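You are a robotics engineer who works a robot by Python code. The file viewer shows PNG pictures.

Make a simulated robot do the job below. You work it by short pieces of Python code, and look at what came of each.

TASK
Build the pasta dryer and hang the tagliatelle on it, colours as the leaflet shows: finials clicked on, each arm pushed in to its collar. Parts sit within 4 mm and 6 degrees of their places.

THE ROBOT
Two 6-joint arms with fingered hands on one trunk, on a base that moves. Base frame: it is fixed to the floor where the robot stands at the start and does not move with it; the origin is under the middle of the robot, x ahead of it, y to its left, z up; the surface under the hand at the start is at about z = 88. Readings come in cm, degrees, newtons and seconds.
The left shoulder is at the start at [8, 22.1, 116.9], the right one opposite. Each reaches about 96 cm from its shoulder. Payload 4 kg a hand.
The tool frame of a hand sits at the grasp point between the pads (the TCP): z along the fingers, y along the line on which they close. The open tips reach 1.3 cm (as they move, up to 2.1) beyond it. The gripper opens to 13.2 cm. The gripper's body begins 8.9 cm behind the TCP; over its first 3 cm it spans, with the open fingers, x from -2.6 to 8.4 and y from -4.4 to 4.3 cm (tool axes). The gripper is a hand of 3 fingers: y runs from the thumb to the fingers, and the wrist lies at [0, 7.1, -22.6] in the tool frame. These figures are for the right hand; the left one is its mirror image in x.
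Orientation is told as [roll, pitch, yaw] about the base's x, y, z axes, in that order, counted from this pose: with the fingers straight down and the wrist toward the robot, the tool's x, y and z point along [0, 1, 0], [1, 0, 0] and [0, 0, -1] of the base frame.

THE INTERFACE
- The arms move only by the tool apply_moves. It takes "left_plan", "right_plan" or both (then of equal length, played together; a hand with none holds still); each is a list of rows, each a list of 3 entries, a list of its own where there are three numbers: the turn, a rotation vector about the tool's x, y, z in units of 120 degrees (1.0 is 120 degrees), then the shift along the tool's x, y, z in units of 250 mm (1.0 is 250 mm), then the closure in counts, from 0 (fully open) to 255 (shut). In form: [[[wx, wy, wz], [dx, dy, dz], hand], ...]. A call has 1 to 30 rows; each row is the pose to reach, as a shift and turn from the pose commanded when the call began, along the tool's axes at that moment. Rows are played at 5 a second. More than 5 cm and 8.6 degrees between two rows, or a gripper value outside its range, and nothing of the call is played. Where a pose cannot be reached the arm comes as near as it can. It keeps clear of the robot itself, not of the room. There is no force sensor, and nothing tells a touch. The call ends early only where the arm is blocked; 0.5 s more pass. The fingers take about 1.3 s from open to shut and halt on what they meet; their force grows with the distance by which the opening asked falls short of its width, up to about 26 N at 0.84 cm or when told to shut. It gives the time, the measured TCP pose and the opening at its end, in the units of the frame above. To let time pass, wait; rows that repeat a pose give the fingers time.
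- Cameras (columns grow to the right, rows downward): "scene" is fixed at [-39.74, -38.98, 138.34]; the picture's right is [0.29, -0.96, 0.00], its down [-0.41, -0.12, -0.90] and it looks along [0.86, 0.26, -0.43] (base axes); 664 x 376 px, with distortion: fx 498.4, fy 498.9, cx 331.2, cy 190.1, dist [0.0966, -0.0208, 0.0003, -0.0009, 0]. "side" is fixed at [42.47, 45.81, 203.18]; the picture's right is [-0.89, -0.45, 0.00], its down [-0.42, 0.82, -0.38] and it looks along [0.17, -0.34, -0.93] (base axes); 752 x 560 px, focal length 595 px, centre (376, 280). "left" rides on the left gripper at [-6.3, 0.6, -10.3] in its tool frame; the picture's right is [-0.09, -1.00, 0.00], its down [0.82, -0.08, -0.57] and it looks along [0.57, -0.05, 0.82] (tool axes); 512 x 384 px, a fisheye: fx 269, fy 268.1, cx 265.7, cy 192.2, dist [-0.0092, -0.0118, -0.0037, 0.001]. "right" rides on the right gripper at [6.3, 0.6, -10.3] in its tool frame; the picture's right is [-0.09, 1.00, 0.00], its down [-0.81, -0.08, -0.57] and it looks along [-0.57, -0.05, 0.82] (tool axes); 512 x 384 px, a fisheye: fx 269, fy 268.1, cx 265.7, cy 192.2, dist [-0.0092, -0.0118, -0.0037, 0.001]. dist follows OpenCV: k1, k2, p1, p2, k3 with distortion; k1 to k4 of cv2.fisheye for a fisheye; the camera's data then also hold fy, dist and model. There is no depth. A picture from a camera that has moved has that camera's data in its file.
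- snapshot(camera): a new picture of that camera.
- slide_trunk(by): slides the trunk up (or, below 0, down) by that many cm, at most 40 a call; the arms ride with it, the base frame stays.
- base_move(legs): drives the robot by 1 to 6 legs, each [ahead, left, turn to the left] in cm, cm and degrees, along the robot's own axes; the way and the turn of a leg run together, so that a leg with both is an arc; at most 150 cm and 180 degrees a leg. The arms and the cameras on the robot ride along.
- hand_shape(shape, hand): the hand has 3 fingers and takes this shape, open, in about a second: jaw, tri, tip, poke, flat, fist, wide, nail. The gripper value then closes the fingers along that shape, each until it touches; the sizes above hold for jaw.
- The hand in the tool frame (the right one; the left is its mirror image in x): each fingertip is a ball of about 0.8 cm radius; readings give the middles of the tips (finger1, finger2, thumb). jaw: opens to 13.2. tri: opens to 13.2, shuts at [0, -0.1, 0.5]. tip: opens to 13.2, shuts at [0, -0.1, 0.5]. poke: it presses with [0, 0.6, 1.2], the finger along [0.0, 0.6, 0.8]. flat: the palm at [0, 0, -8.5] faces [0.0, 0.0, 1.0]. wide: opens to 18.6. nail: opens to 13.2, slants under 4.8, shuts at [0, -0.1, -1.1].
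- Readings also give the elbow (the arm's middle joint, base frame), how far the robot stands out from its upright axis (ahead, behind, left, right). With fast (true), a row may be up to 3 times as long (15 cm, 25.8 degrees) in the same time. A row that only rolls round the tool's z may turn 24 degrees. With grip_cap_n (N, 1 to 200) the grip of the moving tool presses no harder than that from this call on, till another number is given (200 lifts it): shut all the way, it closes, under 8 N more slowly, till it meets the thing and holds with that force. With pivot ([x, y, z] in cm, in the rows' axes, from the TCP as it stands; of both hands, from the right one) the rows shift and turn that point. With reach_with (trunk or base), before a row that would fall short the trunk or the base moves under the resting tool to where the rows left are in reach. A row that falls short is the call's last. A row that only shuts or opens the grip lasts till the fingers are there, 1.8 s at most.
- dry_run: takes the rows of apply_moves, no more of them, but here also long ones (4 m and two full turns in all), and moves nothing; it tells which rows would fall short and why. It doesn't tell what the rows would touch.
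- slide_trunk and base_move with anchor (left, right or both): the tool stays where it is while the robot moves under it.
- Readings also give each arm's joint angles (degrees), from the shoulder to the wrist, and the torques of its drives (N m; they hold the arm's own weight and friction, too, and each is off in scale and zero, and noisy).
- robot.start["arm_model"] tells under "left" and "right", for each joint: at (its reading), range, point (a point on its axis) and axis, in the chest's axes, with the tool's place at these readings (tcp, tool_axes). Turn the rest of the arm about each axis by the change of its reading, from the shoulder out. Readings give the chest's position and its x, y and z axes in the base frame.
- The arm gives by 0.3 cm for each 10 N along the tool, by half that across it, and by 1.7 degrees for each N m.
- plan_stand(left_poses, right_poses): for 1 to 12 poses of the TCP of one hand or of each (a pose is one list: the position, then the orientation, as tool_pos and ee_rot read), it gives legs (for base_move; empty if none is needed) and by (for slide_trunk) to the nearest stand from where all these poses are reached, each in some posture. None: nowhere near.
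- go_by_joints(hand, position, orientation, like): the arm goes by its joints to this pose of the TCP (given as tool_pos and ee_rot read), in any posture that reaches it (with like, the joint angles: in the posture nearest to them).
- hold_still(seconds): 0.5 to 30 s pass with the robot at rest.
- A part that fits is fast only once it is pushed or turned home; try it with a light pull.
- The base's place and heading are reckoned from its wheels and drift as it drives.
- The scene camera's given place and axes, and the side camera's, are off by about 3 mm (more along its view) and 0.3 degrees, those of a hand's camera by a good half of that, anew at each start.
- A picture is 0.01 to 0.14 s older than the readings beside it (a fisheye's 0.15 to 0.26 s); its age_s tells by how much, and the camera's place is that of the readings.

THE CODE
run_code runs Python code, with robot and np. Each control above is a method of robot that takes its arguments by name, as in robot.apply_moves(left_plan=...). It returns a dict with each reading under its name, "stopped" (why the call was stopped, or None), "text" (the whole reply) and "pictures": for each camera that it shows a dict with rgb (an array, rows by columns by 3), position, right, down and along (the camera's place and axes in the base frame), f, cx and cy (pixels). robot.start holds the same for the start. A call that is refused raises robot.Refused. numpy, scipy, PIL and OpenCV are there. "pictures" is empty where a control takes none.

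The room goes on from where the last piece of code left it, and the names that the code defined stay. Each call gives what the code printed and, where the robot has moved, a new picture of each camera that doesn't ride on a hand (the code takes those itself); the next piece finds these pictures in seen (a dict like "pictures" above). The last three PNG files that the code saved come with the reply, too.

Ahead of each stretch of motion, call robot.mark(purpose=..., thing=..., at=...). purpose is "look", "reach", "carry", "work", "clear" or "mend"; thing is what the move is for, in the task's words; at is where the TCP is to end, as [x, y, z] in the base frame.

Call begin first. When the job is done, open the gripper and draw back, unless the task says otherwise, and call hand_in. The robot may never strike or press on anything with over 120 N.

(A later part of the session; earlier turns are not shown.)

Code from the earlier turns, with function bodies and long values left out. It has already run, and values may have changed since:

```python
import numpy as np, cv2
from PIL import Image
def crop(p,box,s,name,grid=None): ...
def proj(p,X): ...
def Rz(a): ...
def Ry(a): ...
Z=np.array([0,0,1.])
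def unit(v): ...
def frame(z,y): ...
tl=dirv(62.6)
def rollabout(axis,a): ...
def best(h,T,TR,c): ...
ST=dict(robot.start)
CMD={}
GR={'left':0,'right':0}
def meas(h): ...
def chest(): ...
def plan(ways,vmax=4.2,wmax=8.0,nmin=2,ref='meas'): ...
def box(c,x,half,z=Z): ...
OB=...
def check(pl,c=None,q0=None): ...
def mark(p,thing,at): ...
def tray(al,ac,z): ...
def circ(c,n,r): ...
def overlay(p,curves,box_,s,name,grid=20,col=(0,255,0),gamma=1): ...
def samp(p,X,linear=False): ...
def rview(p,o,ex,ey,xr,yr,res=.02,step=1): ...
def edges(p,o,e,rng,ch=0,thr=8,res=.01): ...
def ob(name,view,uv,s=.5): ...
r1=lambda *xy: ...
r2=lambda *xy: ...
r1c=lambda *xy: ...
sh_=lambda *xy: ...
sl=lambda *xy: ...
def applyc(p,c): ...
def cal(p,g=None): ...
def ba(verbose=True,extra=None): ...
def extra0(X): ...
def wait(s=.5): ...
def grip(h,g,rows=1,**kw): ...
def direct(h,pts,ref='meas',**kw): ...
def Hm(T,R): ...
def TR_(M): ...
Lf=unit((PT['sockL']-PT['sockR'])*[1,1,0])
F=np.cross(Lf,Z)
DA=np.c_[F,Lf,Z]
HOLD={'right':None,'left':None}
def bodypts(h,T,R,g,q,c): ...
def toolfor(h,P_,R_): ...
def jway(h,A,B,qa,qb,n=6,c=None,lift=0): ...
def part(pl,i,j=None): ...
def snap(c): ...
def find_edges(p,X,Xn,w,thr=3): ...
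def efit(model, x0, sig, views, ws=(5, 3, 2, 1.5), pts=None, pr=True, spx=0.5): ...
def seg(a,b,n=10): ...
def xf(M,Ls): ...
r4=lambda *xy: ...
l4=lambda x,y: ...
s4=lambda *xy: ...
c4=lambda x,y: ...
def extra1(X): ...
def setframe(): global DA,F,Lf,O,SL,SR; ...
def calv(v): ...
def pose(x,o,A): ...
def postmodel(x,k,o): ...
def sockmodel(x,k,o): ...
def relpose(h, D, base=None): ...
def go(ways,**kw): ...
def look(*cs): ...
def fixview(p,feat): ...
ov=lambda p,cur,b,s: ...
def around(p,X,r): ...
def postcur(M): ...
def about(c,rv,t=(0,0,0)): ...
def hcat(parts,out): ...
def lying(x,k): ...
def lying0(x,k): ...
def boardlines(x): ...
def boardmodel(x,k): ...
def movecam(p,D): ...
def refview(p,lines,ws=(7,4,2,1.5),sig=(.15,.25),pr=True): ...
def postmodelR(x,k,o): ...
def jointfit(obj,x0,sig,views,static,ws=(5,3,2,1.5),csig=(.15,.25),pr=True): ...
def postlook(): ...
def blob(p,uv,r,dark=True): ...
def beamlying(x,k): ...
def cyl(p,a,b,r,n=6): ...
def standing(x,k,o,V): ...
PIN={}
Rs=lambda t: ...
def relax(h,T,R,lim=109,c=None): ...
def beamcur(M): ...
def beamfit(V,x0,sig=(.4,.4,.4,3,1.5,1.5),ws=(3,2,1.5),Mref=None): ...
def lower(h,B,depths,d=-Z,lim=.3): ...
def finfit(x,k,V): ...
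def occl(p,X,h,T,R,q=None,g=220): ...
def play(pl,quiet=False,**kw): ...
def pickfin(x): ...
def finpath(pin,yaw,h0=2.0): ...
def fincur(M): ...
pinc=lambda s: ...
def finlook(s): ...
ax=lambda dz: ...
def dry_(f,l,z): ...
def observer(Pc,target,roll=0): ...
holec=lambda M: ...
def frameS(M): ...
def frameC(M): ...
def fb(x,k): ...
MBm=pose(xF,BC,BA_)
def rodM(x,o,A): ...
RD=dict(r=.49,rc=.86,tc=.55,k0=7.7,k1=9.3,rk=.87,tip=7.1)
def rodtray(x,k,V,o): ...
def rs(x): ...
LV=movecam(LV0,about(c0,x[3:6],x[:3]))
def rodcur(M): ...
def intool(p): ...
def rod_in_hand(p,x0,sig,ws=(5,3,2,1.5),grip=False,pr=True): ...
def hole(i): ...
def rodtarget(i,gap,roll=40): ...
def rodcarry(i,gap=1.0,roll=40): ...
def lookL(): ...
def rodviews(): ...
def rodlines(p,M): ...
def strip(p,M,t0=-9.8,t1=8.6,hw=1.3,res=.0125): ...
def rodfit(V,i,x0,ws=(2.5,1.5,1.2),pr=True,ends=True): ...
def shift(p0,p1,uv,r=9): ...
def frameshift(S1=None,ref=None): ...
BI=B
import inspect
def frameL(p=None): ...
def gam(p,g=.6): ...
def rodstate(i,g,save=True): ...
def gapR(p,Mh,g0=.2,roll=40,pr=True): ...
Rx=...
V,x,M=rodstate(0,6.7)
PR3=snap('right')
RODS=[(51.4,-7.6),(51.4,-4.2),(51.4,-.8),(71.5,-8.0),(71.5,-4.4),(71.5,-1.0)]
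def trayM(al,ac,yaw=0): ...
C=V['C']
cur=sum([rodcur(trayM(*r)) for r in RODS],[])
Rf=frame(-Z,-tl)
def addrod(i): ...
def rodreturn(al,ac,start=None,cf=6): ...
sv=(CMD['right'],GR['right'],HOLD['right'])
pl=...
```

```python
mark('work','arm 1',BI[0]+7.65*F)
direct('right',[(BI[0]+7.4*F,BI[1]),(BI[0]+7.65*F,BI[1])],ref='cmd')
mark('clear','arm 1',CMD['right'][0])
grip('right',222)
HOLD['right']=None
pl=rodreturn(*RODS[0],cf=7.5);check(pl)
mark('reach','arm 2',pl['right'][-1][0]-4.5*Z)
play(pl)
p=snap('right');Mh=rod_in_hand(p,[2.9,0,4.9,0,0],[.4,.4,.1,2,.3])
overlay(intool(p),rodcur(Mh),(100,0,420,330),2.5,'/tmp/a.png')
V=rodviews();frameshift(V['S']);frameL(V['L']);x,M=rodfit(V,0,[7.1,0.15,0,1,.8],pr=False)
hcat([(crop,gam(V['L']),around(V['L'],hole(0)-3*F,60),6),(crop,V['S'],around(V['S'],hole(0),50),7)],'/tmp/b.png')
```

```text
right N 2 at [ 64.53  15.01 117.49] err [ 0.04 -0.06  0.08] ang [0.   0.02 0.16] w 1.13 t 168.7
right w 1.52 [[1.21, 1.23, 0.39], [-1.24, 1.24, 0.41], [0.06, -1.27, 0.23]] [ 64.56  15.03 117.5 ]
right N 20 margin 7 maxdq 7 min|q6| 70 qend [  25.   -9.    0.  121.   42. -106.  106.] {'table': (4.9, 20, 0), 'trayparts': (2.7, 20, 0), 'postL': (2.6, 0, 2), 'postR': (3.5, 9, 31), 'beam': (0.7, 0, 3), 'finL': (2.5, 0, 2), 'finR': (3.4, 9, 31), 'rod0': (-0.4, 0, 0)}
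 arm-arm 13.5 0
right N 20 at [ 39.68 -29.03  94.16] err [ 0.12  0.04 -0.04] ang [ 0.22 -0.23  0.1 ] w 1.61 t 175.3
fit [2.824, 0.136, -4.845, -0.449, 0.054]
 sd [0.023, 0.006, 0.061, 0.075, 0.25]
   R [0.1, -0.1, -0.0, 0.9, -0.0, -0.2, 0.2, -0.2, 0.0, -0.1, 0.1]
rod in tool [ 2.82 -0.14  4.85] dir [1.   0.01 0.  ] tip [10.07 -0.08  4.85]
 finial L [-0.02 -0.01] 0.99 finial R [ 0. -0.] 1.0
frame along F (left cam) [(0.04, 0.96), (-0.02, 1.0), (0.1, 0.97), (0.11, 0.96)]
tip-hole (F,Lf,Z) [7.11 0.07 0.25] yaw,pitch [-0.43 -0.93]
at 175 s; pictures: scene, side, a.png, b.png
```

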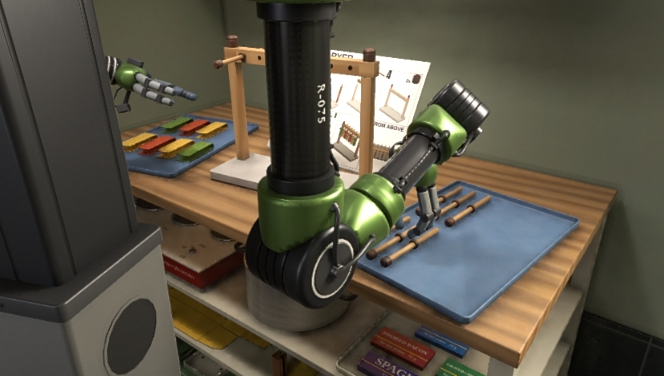

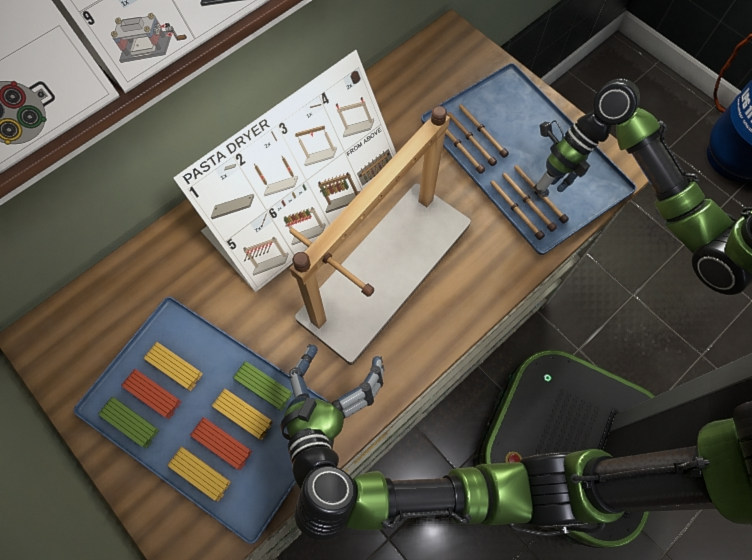

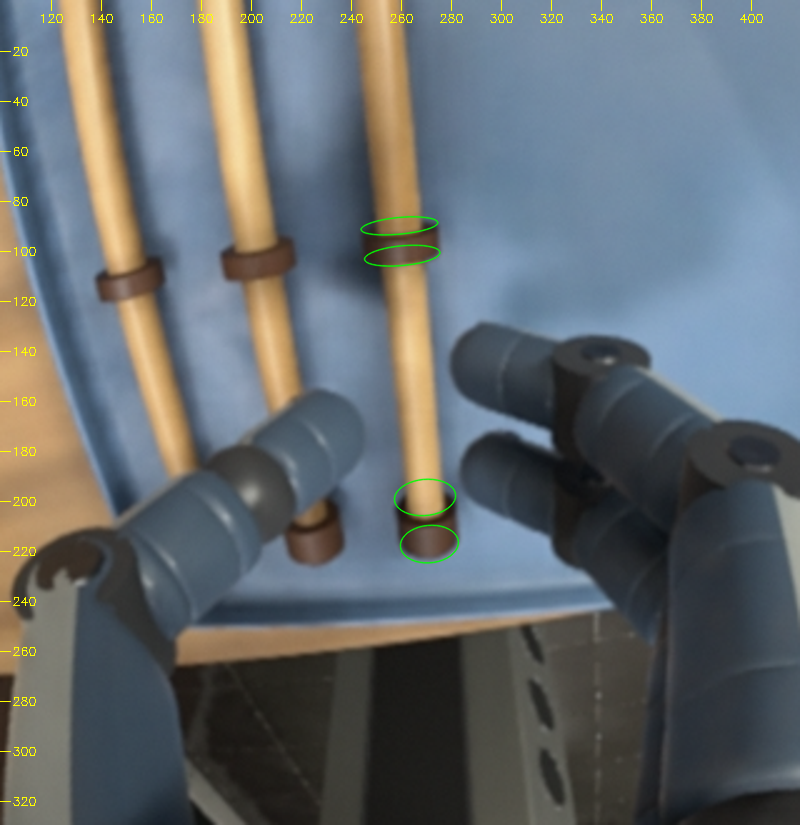

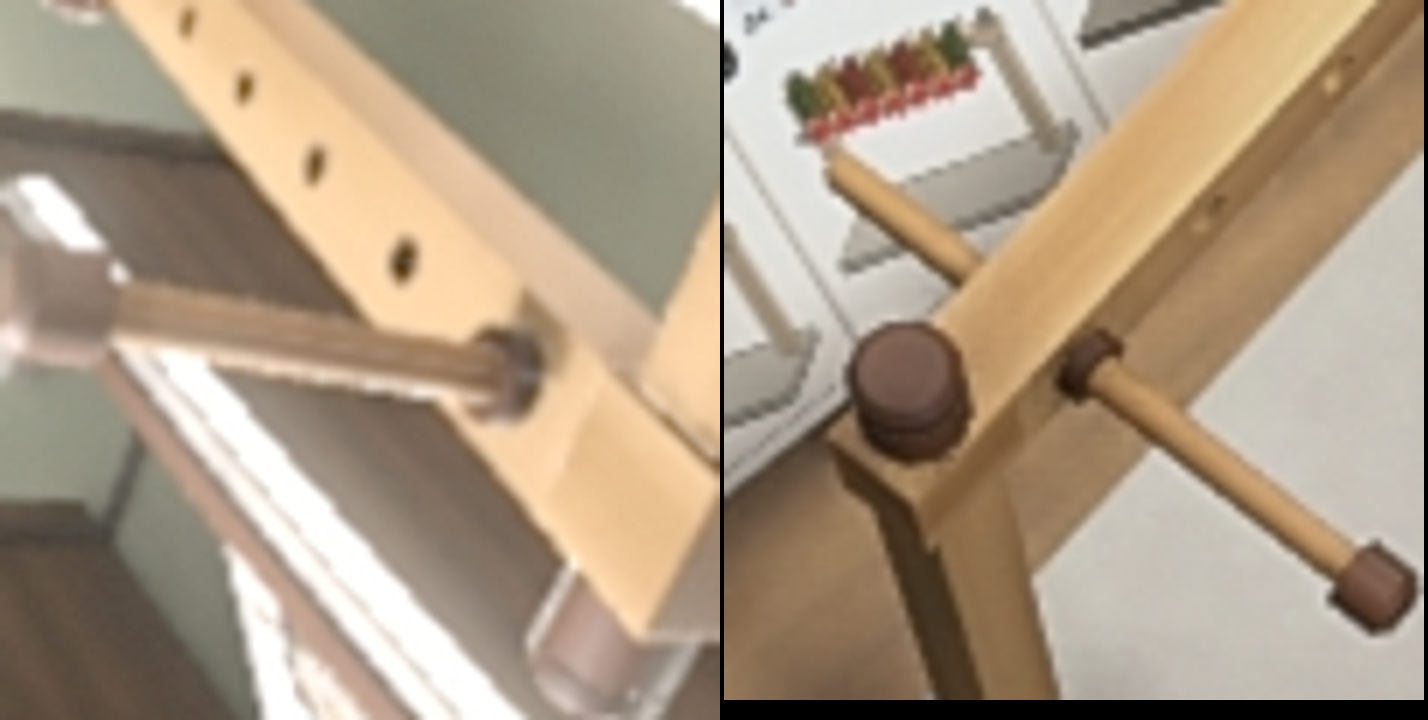

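```python
def rodpick(Mh,name,dy=.15,z=89.8):
    T0,R=CMD['right'];Tg=T0+R@[Mh[0,3]-3.1,Mh[1,3]-Mh[1,0]*3.1+dy,0];Tg[2]=z
    mark('reach',name,Tg)
    m=(T0+Tg)/2;m[:2]=Tg[:2]
    direct('right',[(m+.3*Z,R),(Tg+.8*Z,R),(Tg,R),(Tg,R),(Tg-.1*Z,R,240),(Tg-.22*Z,R,255),(Tg-.22*Z,R,255),(Tg-.22*Z,R,255)],ref='cmd')
    mark('carry',name,Tg+3*Z)
    direct('right',[(Tg+.6*Z,R),(Tg+1.8*Z,R),(Tg+3*Z,R)],ref='cmd')
    p=snap('right');Mh=rod_in_hand(p,[3.15,0,.4,0,0],[.3,.3,.3,2,3],grip=True);HOLD['right']=Mh
    overlay(intool(p),rodcur(Mh),(100,0,420,330),2.5,'/tmp/a.png')
    return Mh
Mh=rodpick(Mh,'arm 2')
pl=rodcarry(1);check(pl)
```

```text
right N 8 at [ 39.38 -28.97  89.77] err [ 0.06 -0.04  0.19] ang [ 0.04 -0.36  0.2 ] w 0.71 t 177.5
right N 3 at [ 39.31 -28.88  92.77] err [-0.01  0.05 -0.03] ang [ 0.09 -0.27  0.2 ] w 0.78 t 178.6
fit [3.103, 0.128, -0.542, 0.733, 0.664]
 sd [0.031, 0.006, 0.072, 0.057, 0.351]
   R [0.1, -0.1, 0.0, -0.0, -0.2, 0.1, -0.1, -0.0, 0.0, -0.0, 0.1]
rod in tool [ 3.1  -0.13  0.54] dir [ 1.   -0.01  0.01] tip [10.35 -0.22  0.63]
right N 17 margin 7 maxdq 5 min|q6| 73 qend [-19.  20.   0. 109.  61. -73. 137.] {'table': (3.5, 0, 0), 'trayparts': (1.3, 0, 0), 'beam': (0.8, 17, 56), 'rod0': (2.8, 17, 2)}
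 arm-arm 11.3 17
at 179 s; pictures: scene, side, a.png
```

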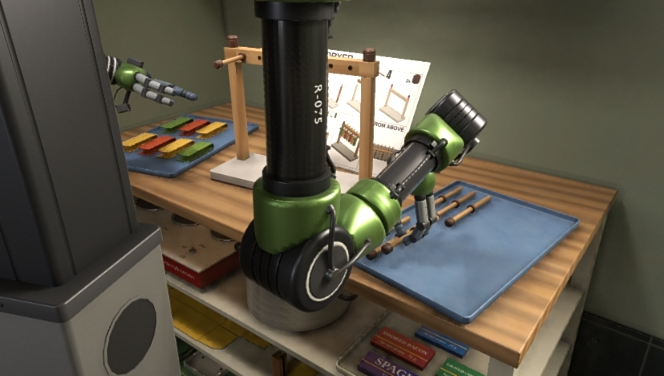

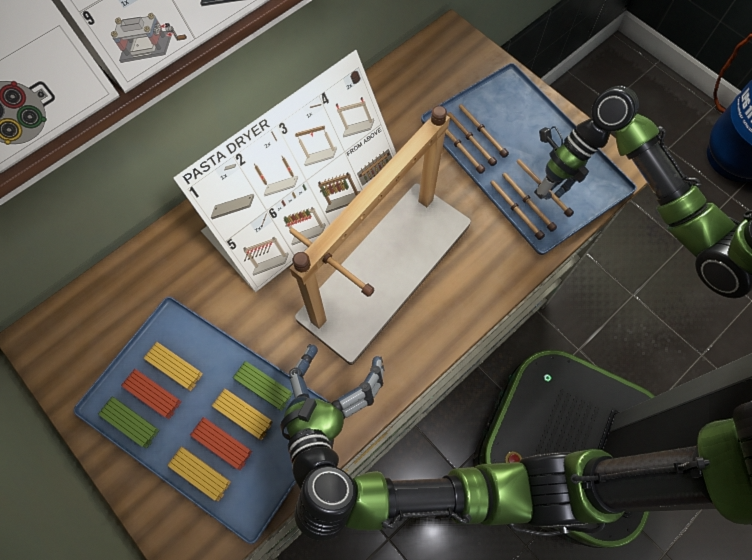

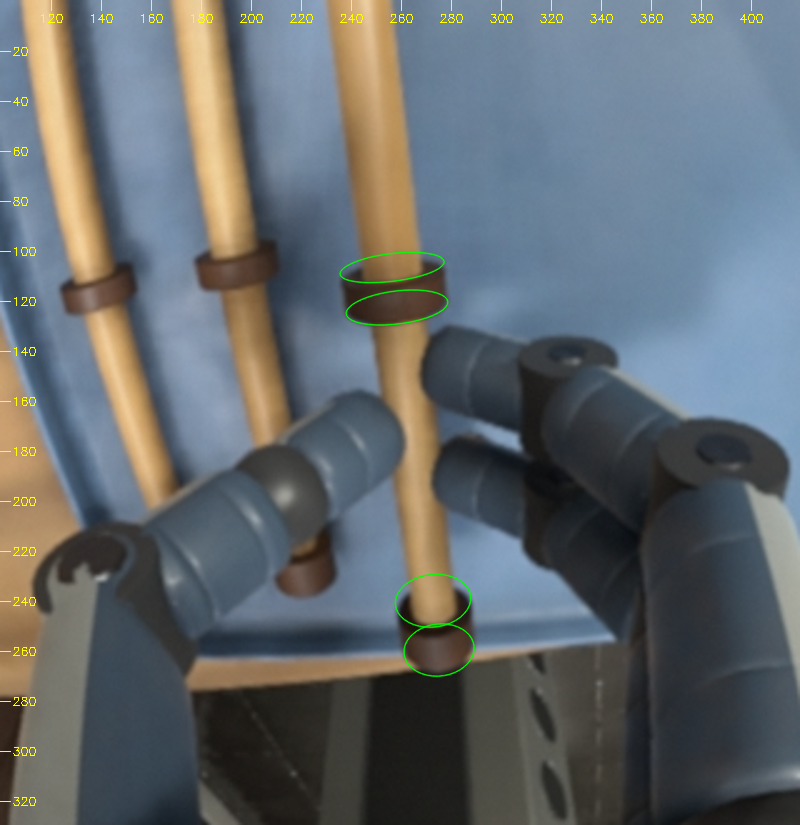

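```python
RB=np.array([0.1,0,.25,-.7,-.5])  # bias: F,Lf,Z,yaw,pitch (at the tip)
def rodtarget(i,gap,roll=40):
    R=DA@Rz(RB[3])@Ry(RB[4])@Rx(roll);tip=hole(i)-gap*F+DA@RB[:3]
    return toolfor('right',tip-RD['tip']*R[:,0],R)
print(np.abs(DA@Rx(40)-rollabout(F,40)@np.c_[F,Lf,Z]).max())
pl=rodcarry(1);check(pl)
mark('carry','arm 2',pl['right'][-1][0])
play(pl);wait()
def rodlook(i,x0):
    V=rodviews();x,M=rodfit(V,i,x0)
    c=rodcur(M)+[circ(hole(i),F,.5)]
    hcat([(ov(gam(V['L'],.8),c,around(V['L'],hole(i)-7*F,88),4)),(ov(V['S'],c,around(V['S'],hole(i)-8*F,70),5))],'/tmp/a.png')
    hcat([(ov(gam(V['L'],.8),c,around(V['L'],hole(i)-F,22),12)),(ov(V['S'],c,around(V['S'],hole(i)-F,18),14))],'/tmp/b.png')
    return V,x,M
V,x,M=rodlook(1,[-1,0,0,0,0])
```

```text
1.1102230246251565e-16
right N 17 margin 7 maxdq 5 min|q6| 72 qend [-20.  20.   0. 109.  60. -72. 137.] {'table': (3.5, 0, 0), 'trayparts': (1.3, 0, 0), 'beam': (0.7, 17, 56), 'rod0': (2.7, 17, 2)}
 arm-arm 11.2 17
right N 17 at [ 55.41  12.33 117.43] err [-0.05 -0.05  0.07] ang [ 0.01  0.08 -0.12] w 0.74 t 183.1
fit [-1.093, -0.016, -0.023, -0.701, 0.116, 0.044, -0.003]
 sd [0.017, 0.017, 0.015, 0.097, 0.103, 0.009, 0.01]
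   L [0.2, -0.0, -0.2, -0.1, -0.0, 0.1, 0.0, 0.2, -0.2, 0.2]
   S [0.0, 0.1, -0.1, -0.0, 0.1, -0.0, 0.0, -0.0, None, -0.0]
tip-hole (F,Lf,Z) [-1.09 -0.02 -0.02] yaw,pitch [-0.7   0.12]
at 184 s; pictures: scene, side, a.png, b.png
```

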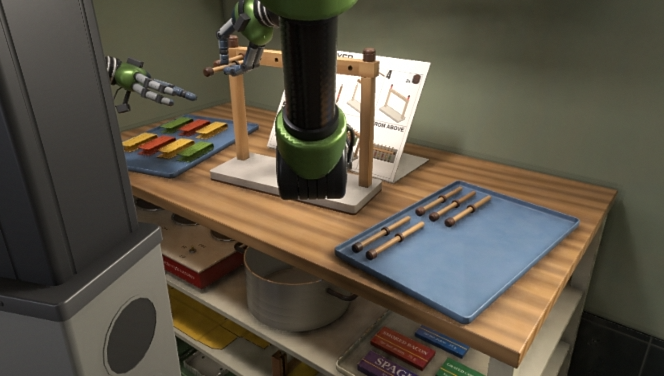

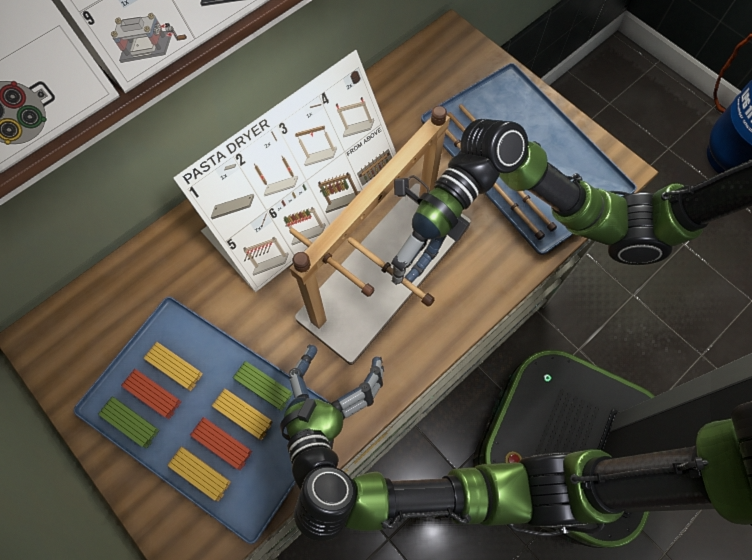

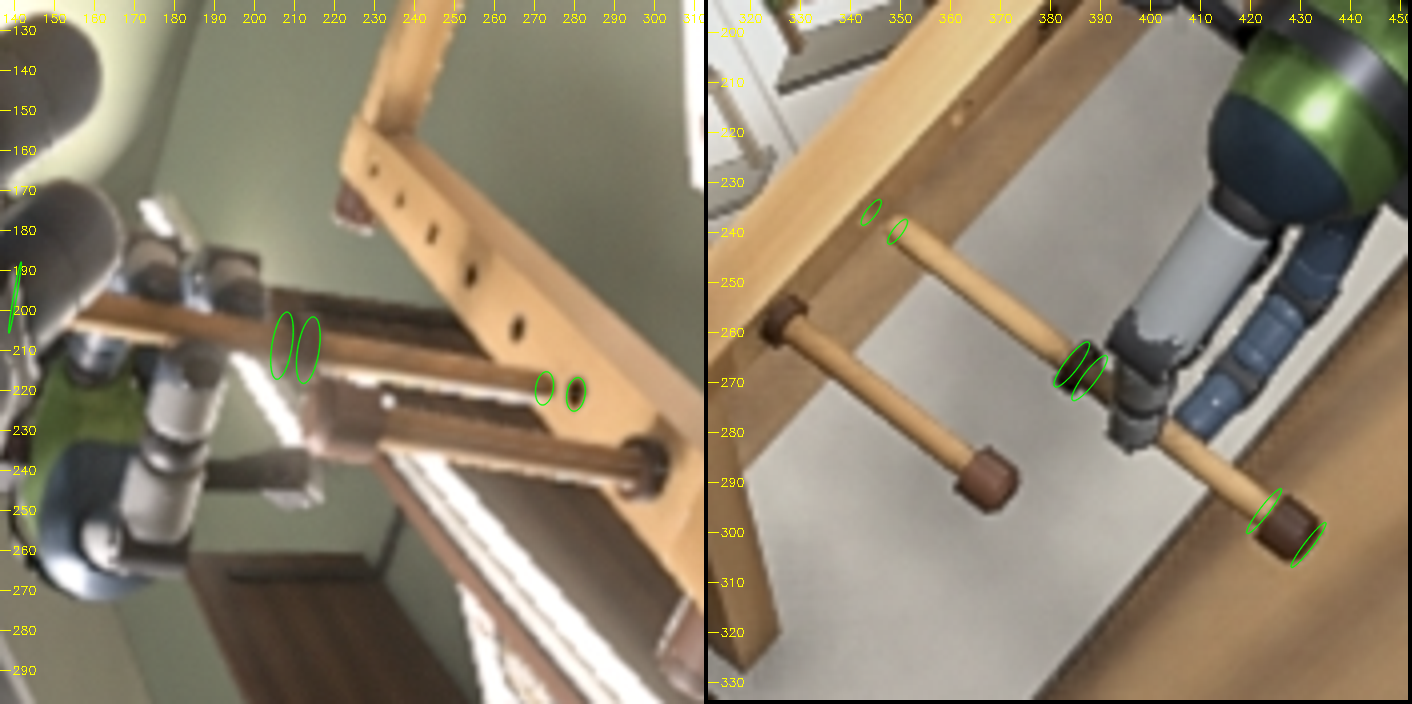

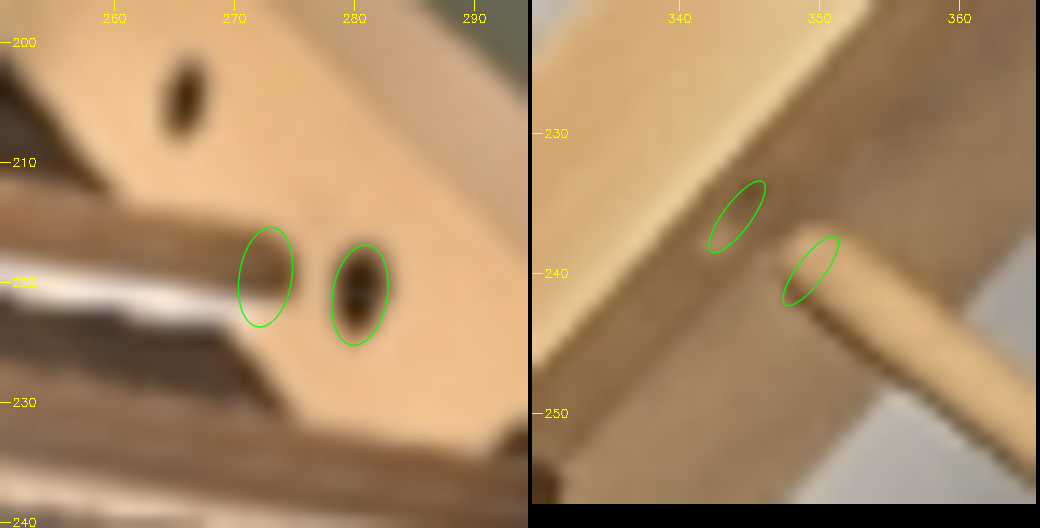

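```python
AIM=np.array([.06,.08])
def frameS(i,V=None,pr=True):
    # frame shift along F near both ends (left camera + side camera)
    p=V['L'] if V else lookL();o=[]
    for X in [(MBm@[19.2,0,0,1])[:3],np.r_[PIN['R'][:2],115]]:
        u=proj(LV,X);d,m=shift(LV,p,u,9);j=(proj(LV,X+F)-u);o.append((round(float(d@j/(j@j)),2),round(float(m),2)))
    if pr: print('  frame L/R',o)
    return [a for a,m in o if m>.85]
def rodinsert(i,x,M,name,press=.85):
    global BI,DI
    T,R=CMD['right'];DI=unit(F+.7*(M[:3,0]-F))
    BI=(T+DA@np.r_[-x[0],AIM-x[1:3]],R)   # tip at the face
    mark('work',name,BI[0]+7.1*DI)
    direct('right',[(BI[0]-.6*DI,R),(BI[0]-.3*DI,R),(BI[0]+.2*DI,R),(BI[0]+.7*DI,R)],ref='cmd')
    s=frameS(i)
    if not s or max(np.abs(s))>.3: print('CHECK');return False
    return rodpush(i,name,press)
def rodpush(i,name,press=.85):
    R=BI[1];direct('right',[(BI[0]+d*DI,R) for d in(1.5,2.6,3.8,5,6.1,6.8,7.3,7.1+press-.2,7.1+press)],ref='cmd')
    frameS(i);p=snap('right');g=gapR(p,HOLD['right'],0,pr=False)[0];print('  gap',g.round(2))
    hcat([(crop,gam(lookL()),around(LV,hole(i)-.5*F,28),12),(crop,gam(p),(180,50,340,190),4.8)],'/tmp/a.png')
    return True
rodinsert(1,x,M,'arm 2')
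```

```text
right N 4 at [ 57.36  11.97 117.45] err [ 0.13 -0.11 -0.01] ang [ 0.01  0.08 -0.12] w 0.74 t 184.8
  frame L/R [(-0.02, 1.0), (0.01, 0.93)]
right N 9 at [ 64.26  10.44 117.6 ] err [-0.06 -0.09  0.15] ang [ 0.02  0.15 -0.06] w 0.74 t 187.0
  frame L/R [(0.68, 0.98), (0.04, 0.8)]
  gap [-0.12  1.48 -1.77 -0.07]
at 187 s; pictures: scene, side, a.png
```

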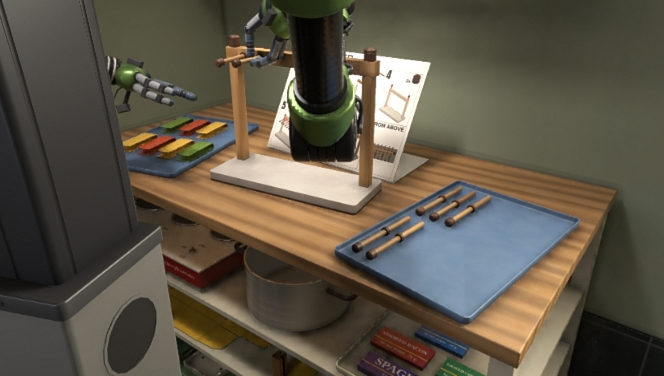

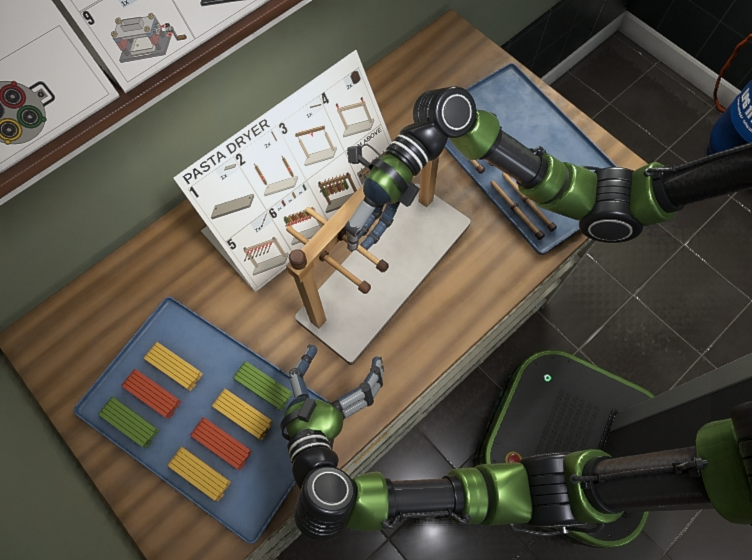

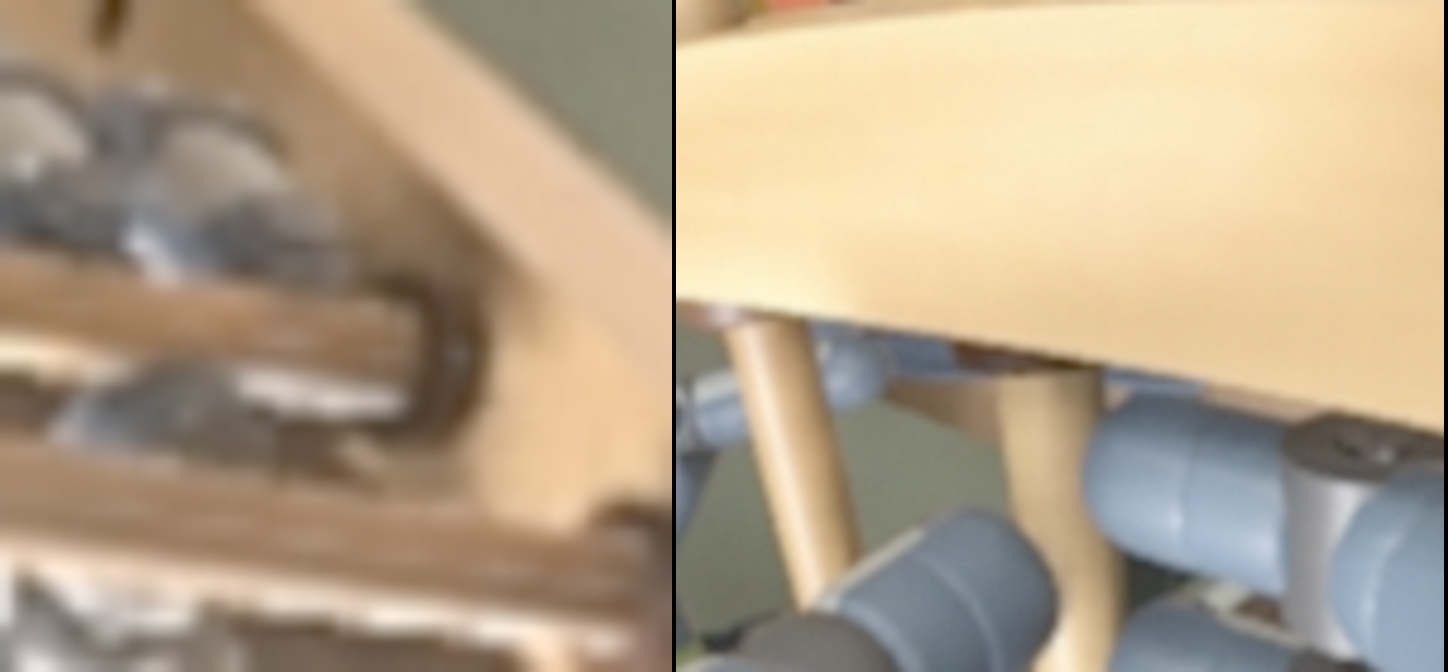

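```python
def rodleave(i,name,nxt,nname,back=7.15):
    R=BI[1];d0=(CMD['right'][0]-BI[0])@DI
    mark('work',name,BI[0]+back*DI)
    direct('right',[(BI[0]+(d0+back)/2*DI,R),(BI[0]+back*DI,R)],ref='cmd')
    frameS(i);print('  gap',gapR(snap('right'),HOLD['right'],0,pr=False)[0].round(2))
    mark('clear',name,CMD['right'][0]);grip('right',222);HOLD['right']=None;addrod(i)
    if nxt is None: return
    pl=rodreturn(*nxt,cf=7.5);check(pl)
    mark('reach',nname,pl['right'][-1][0]-4.5*Z);play(pl)
    p=snap('right');Mh=rod_in_hand(p,[2.85,-.1,4.9,0,0],[.4,.4,.1,2,.3])
    overlay(intool(p),rodcur(Mh),(100,0,420,330),2.5,'/tmp/a.png')
    V=rodviews();frameshift(V['S']);x,M=rodfit(V,i,[7.1,0.05,0.2,0,-.8],pr=False)
    hcat([(crop,gam(V['L']),around(V['L'],hole(i)-3*F,60),6),(crop,V['S'],around(V['S'],hole(i),50),7)],'/tmp/b.png')
    return Mh
Mh=rodleave(1,'arm 2',RODS[1],'arm 3')
```

```text
right N 2 at [ 63.58  10.6  117.46] err [ 0.05 -0.1   0.01] ang [ 0.01  0.08 -0.12] w 0.74 t 187.8
  frame L/R [(0.1, 0.99), (-0.18, 0.75)]
  gap [-0.12  1.98 -1.74 -0.09]
right w 1.73 [[1.24, 1.66, 0.54], [-1.19, 1.61, 0.5], [0.0, -1.63, 0.39]] [ 63.59  10.59 117.45]
right N 18 margin 10 maxdq 7 min|q6| 73 qend [  19.   -8.    0.  120.   41. -102.  111.] {'table': (4.9, 18, 0), 'trayparts': (2.7, 18, 0), 'postL': (5.8, 0, 2), 'postR': (4.4, 7, 31), 'beam': (0.9, 0, 3), 'finL': (5.7, 0, 2), 'finR': (4.1, 7, 31), 'rod0': (1.6, 0, 2), 'rod1': (-0.5, 0, 1)}
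 arm-arm 16.3 0
right N 18 at [ 41.18 -26.08  94.4 ] err [ 0.05 -0.03  0.2 ] ang [ 0.09 -0.05  0.1 ] w 1.77 t 194.0
fit [2.82, 0.356, -4.971, -0.514, -0.151]
 sd [0.025, 0.007, 0.068, 0.075, 0.283]
   R [-0.1, 0.0, -0.1, 0.3, 0.0, -0.4, 0.2, 0.0, -0.0, 0.1, -0.1]
rod in tool [ 2.82 -0.36  4.97] dir [ 1.    0.01 -0.  ] tip [10.07 -0.29  4.95]
 finial L [ 0.   -0.01] 0.99 finial R [ 0. -0.] 1.0
tip-hole (F,Lf,Z) [6.85 0.04 0.16] yaw,pitch [-0.44 -1.2 ]
at 194 s; pictures: scene, side, a.png, b.png
```

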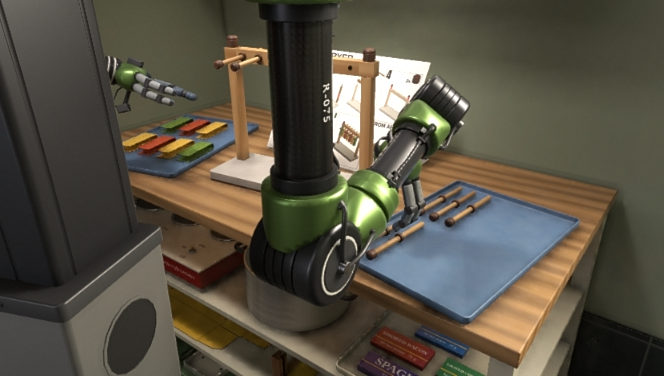

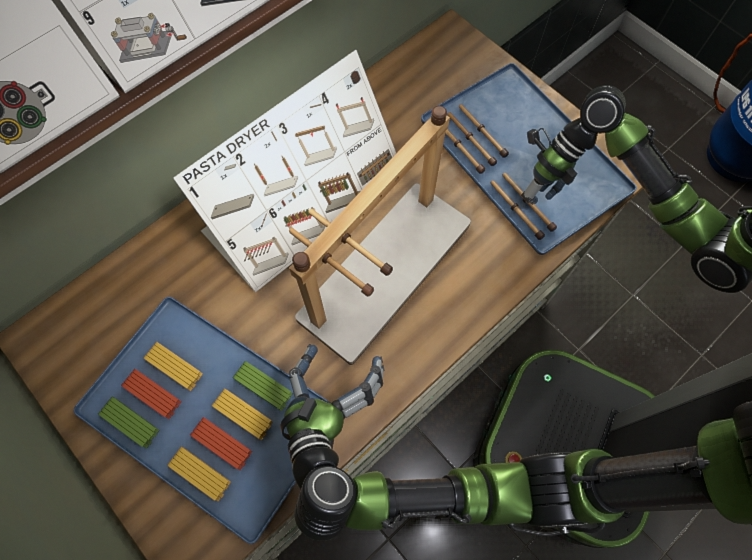

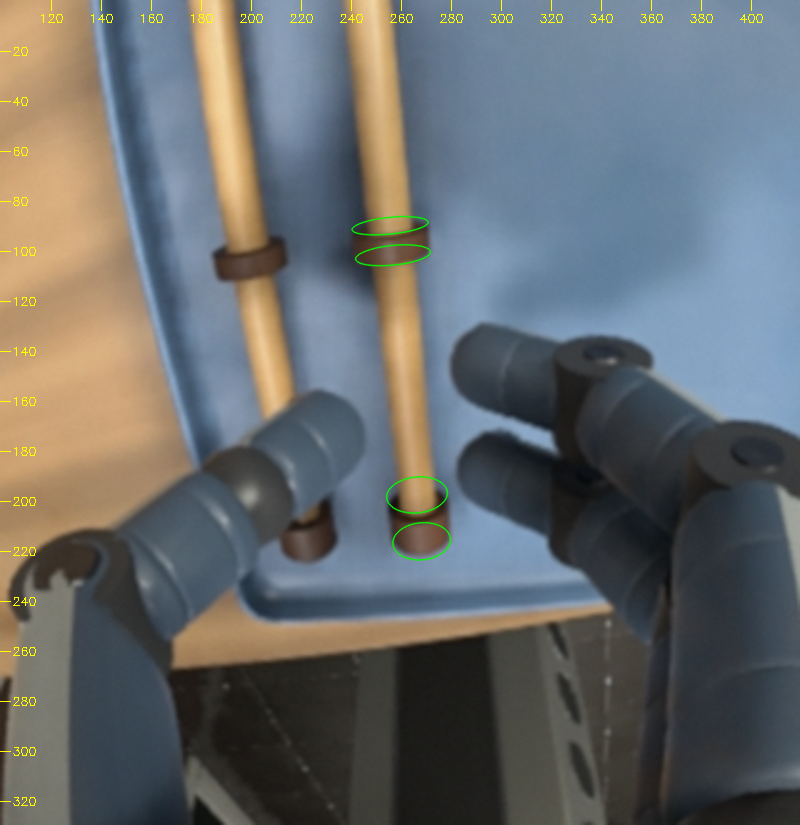

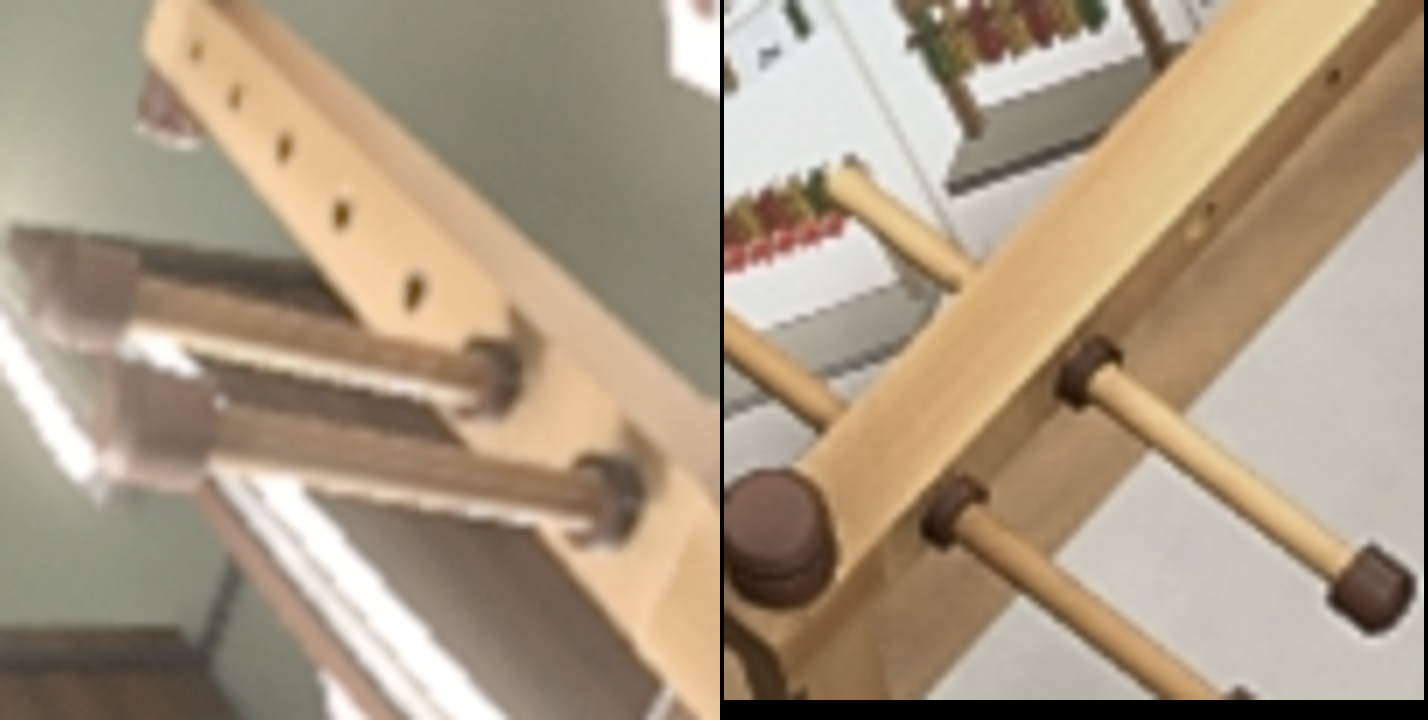

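```python
def rodstrips(idx,views='SL',V=None,name='/tmp/a.png'):
    V=V or rodviews();rows=[]
    for k in views:
        for i in idx:
            M=Hm(hole(i)+DA@[-.15,.1,.13],DA@Rz(-.4)@Ry(-1.0));a=strip(gam(V[k],.8),M,hw=1.1,res=.0125);rows.append(a)
    Image.fromarray(np.vstack(rows)).save(name);return V
V=rodstrips([0,1])
for i in(0,1): rodfit(V,i,[7.1,.05,.2,-.4,-1])
```

```text
fit [7.134, 0.11, 0.218, -0.234, -1.081, -0.013, 0.011]
 sd [0.029, 0.021, 0.035, 0.1, 0.146, 0.015, 0.01]
   L [-0.4, 0.3, None, -0.0, -0.0, -1.2, -0.1, 0.1, -0.3, -0.4]
   S [0.0, -0.0, 0.1, -0.1, 0.0, -0.1, -0.1, 0.1, None, 0.4]
tip-hole (F,Lf,Z) [7.13 0.11 0.22] yaw,pitch [-0.23 -1.08]
fit [7.077, 0.042, 0.174, -0.42, -1.12, 0.144, 0.021]
 sd [0.027, 0.026, 0.028, 0.127, 0.13, 0.014, 0.013]
   L [0.1, 0.7, -0.2, -0.1, -0.3, None, 0.3, -0.1, -0.6, -0.2]
   S [0.0, -0.1, 0.2, 0.1, 0.3, -0.1, -0.3, 0.1, None, 0.1]
tip-hole (F,Lf,Z) [7.08 0.04 0.17] yaw,pitch [-0.42 -1.12]
at 194 s; pictures: a.png
```

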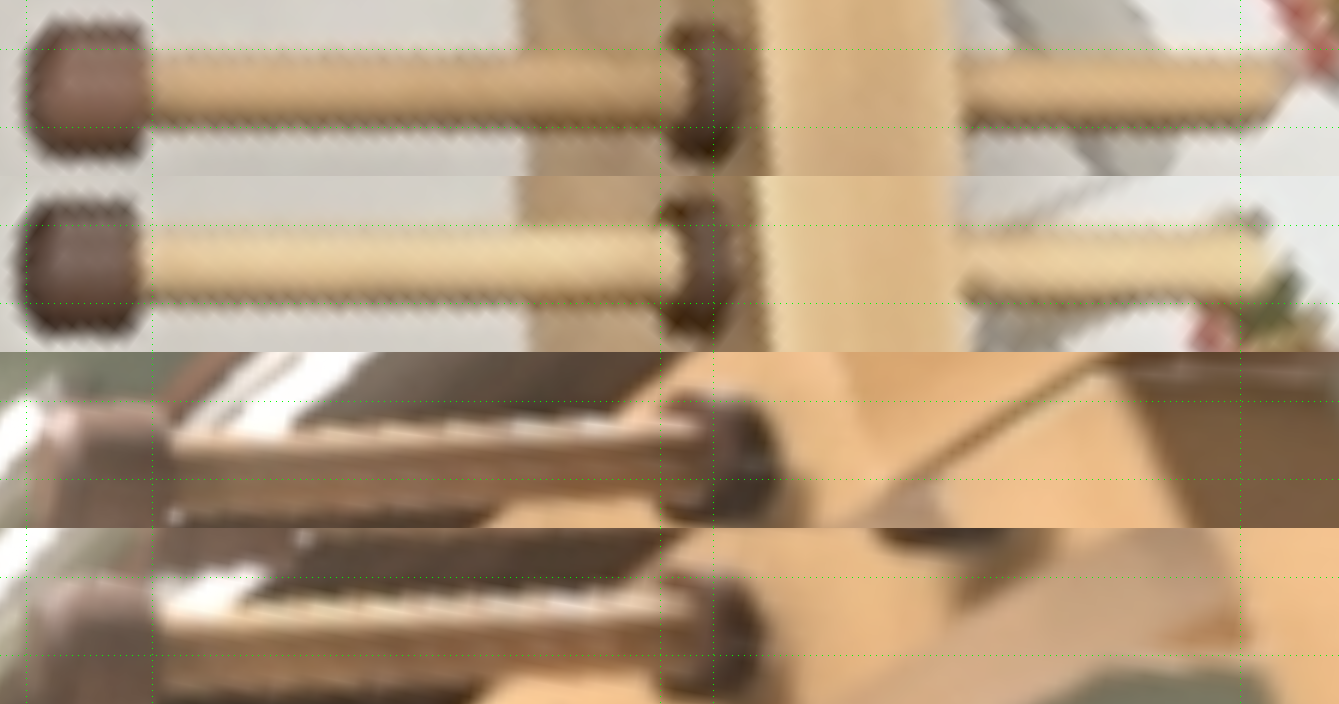

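```python
p=lookL()
for X in [np.r_[PIN['L'][:2],120.3],(MBm@[19.2,0,0,1])[:3],np.r_[PIN['R'][:2],115],hole(2),hole(3),hole(4),np.r_[PIN['R'][:2],91]]:
    u=proj(LV,X);d,m=shift(LV,p,u,7);print(u.round(),d.round(2),round(m,2))
print(ST['chest_position'] if 'chest_position' in ST else [k for k in ST if 'chest' in k], meas('left')[0])
M=Hm(hole(0)+DA@[-.15,.1,.13],DA@Rz(-.4)@Ry(-1.0));M1=Hm(hole(1)+DA@[-.15,.1,.13],DA@Rz(-.4)@Ry(-1.0))
overlay(p,rodcur(M)+rodcur(M1)+[circ(hole(i),F,.5) for i in range(2,7)],(190,150,330,270),9,'/tmp/a.png')
```

```text
[314. 289.] [ 0.72 -0.03] 0.96
[337. 272.] [ 0.82 -0.25] 0.97
[233. 153.] [0.48 0.18] 0.97
[266. 205.] [ 0.82 -0.08] 0.98
[254. 192.] [0.71 0.41] 0.95
[244. 181.] [0.77 0.02] 0.97
[273.  44.] [0.16 0.02] 0.99
['chest position', 'chest axes'] [ 58.55  26.52 108.83]
at 194 s; pictures: a.png
```

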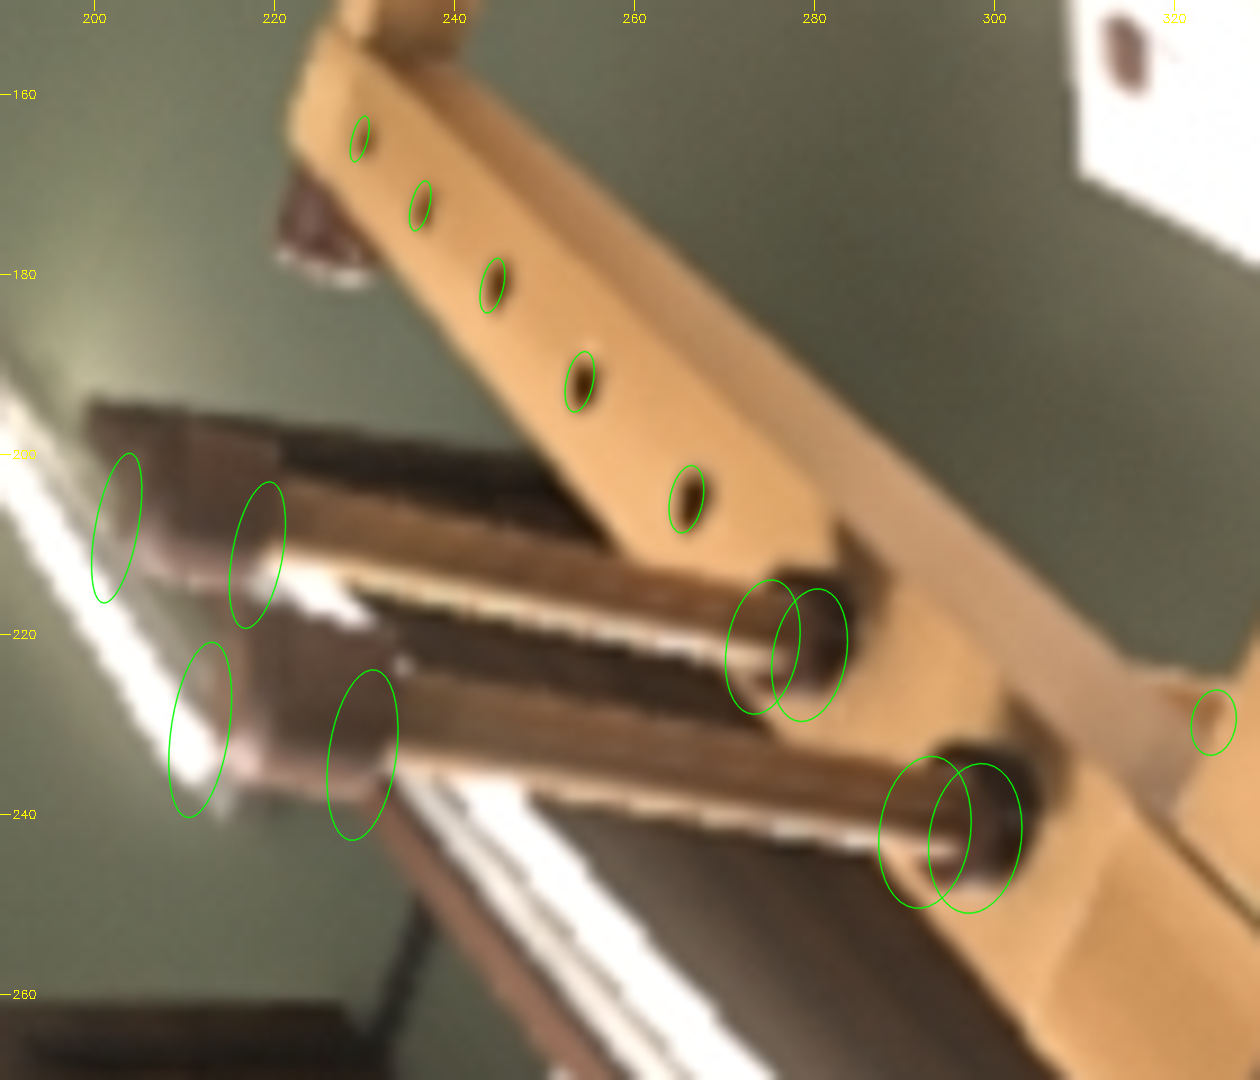

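```python
AIM=np.array([.05,.03]);RB=np.array([0.1,0.05,.28,-.3,-.5])
Mh=rodpick(Mh,'arm 3',z=89.75)
def rodgo(i,name):
    pl=rodcarry(i);check(pl)
    mark('carry',name,pl['right'][-1][0]);play(pl);wait()
    return rodlook(i,[-1.1,0,0,0,0])
if abs(Mh[0,3]-3.1)<.4 and abs(Mh[2,3]-.45)<.3 and .6<ST['right_width']<1.2: V,x,M=rodgo(2,'arm 3')
```

```text
right N 8 at [ 41.03 -25.72  89.66] err [ 0.05 -0.01  0.13] ang [ 0.09 -0.05  0.1 ] w 1.35 t 195.6
right N 3 at [ 41.07 -25.74  92.81] err [ 0.09 -0.03  0.06] ang [ 0.09 -0.05  0.1 ] w 1.3 t 196.7
fit [3.16, 0.0, -0.365, -1.125, 0.327]
 sd [0.03, 0.006, 0.069, 0.055, 0.355]
   R [0.2, -0.2, -0.1, 0.1, -0.1, 0.1, -0.3, 0.1, 0.2, -0.2, 0.2]
rod in tool [ 3.16 -0.    0.37] dir [1.   0.02 0.01] tip [10.41  0.14  0.41]
at 197 s; pictures: scene, side, a.png
```

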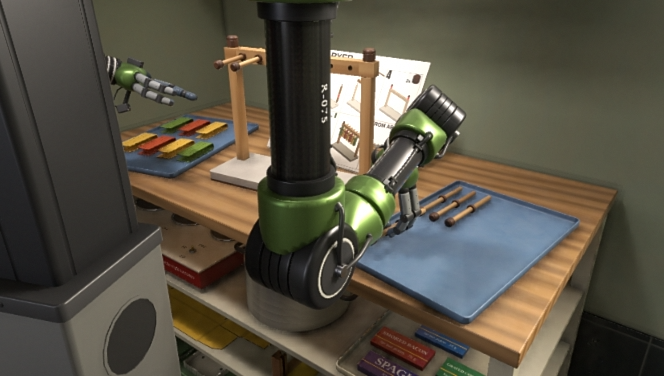

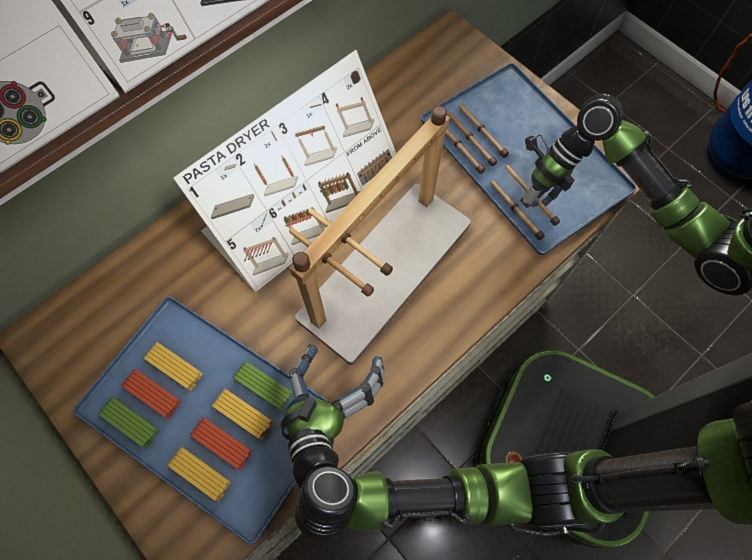

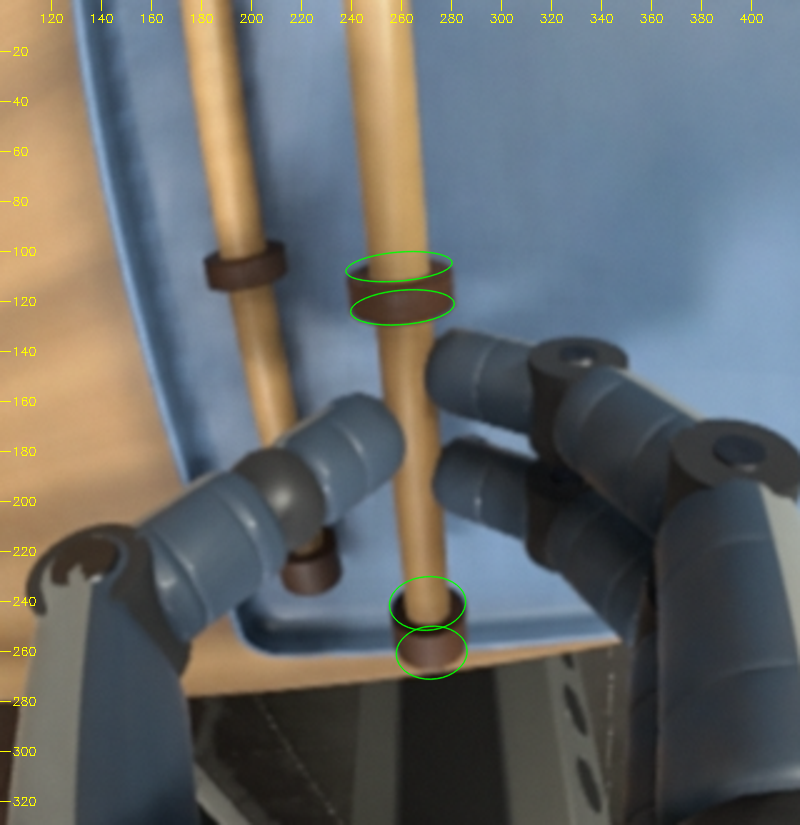

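```python
V,x,M=rodgo(2,'arm 3')
Mh2=rod_in_hand(snap('right'),[3.15,0,.4,0,0],[.3,.3,.3,2,3],grip=True,pr=False)
```

```text
right N 15 margin 11 maxdq 5 min|q6| 78 qend [-14.  18.   0. 113.  65. -78. 135.] {'table': (3.5, 0, 0), 'trayparts': (1.2, 0, 0), 'beam': (0.7, 15, 56), 'rod1': (2.6, 15, 2)}
 arm-arm 15.4 14
right N 15 at [ 54.58   8.05 117.35] err [0.08 0.04 0.07] ang [-0.05  0.1  -0.03] w 1.22 t 200.5
fit [-0.97, 0.197, 0.288, -0.109, -1.019, -0.029, -0.107]
 sd [0.032, 0.018, 0.018, 0.124, 0.131, 0.012, 0.012]
   L [-0.0, 0.1, -0.2, -0.0, 0.4, None, -0.5, 0.2, 0.8, 0.3]
   S [-0.1, 0.1, -0.1, 0.1, 0.1, -0.1, 0.2, -1.2, None, -0.4]
tip-hole (F,Lf,Z) [-0.97  0.2   0.29] yaw,pitch [-0.11 -1.02]
rod in tool [ 3.22 -0.11  0.33] dir [ 1.    0.01 -0.01] tip [10.47 -0.01  0.25]
at 201 s; pictures: scene, side, a.png, b.png
```

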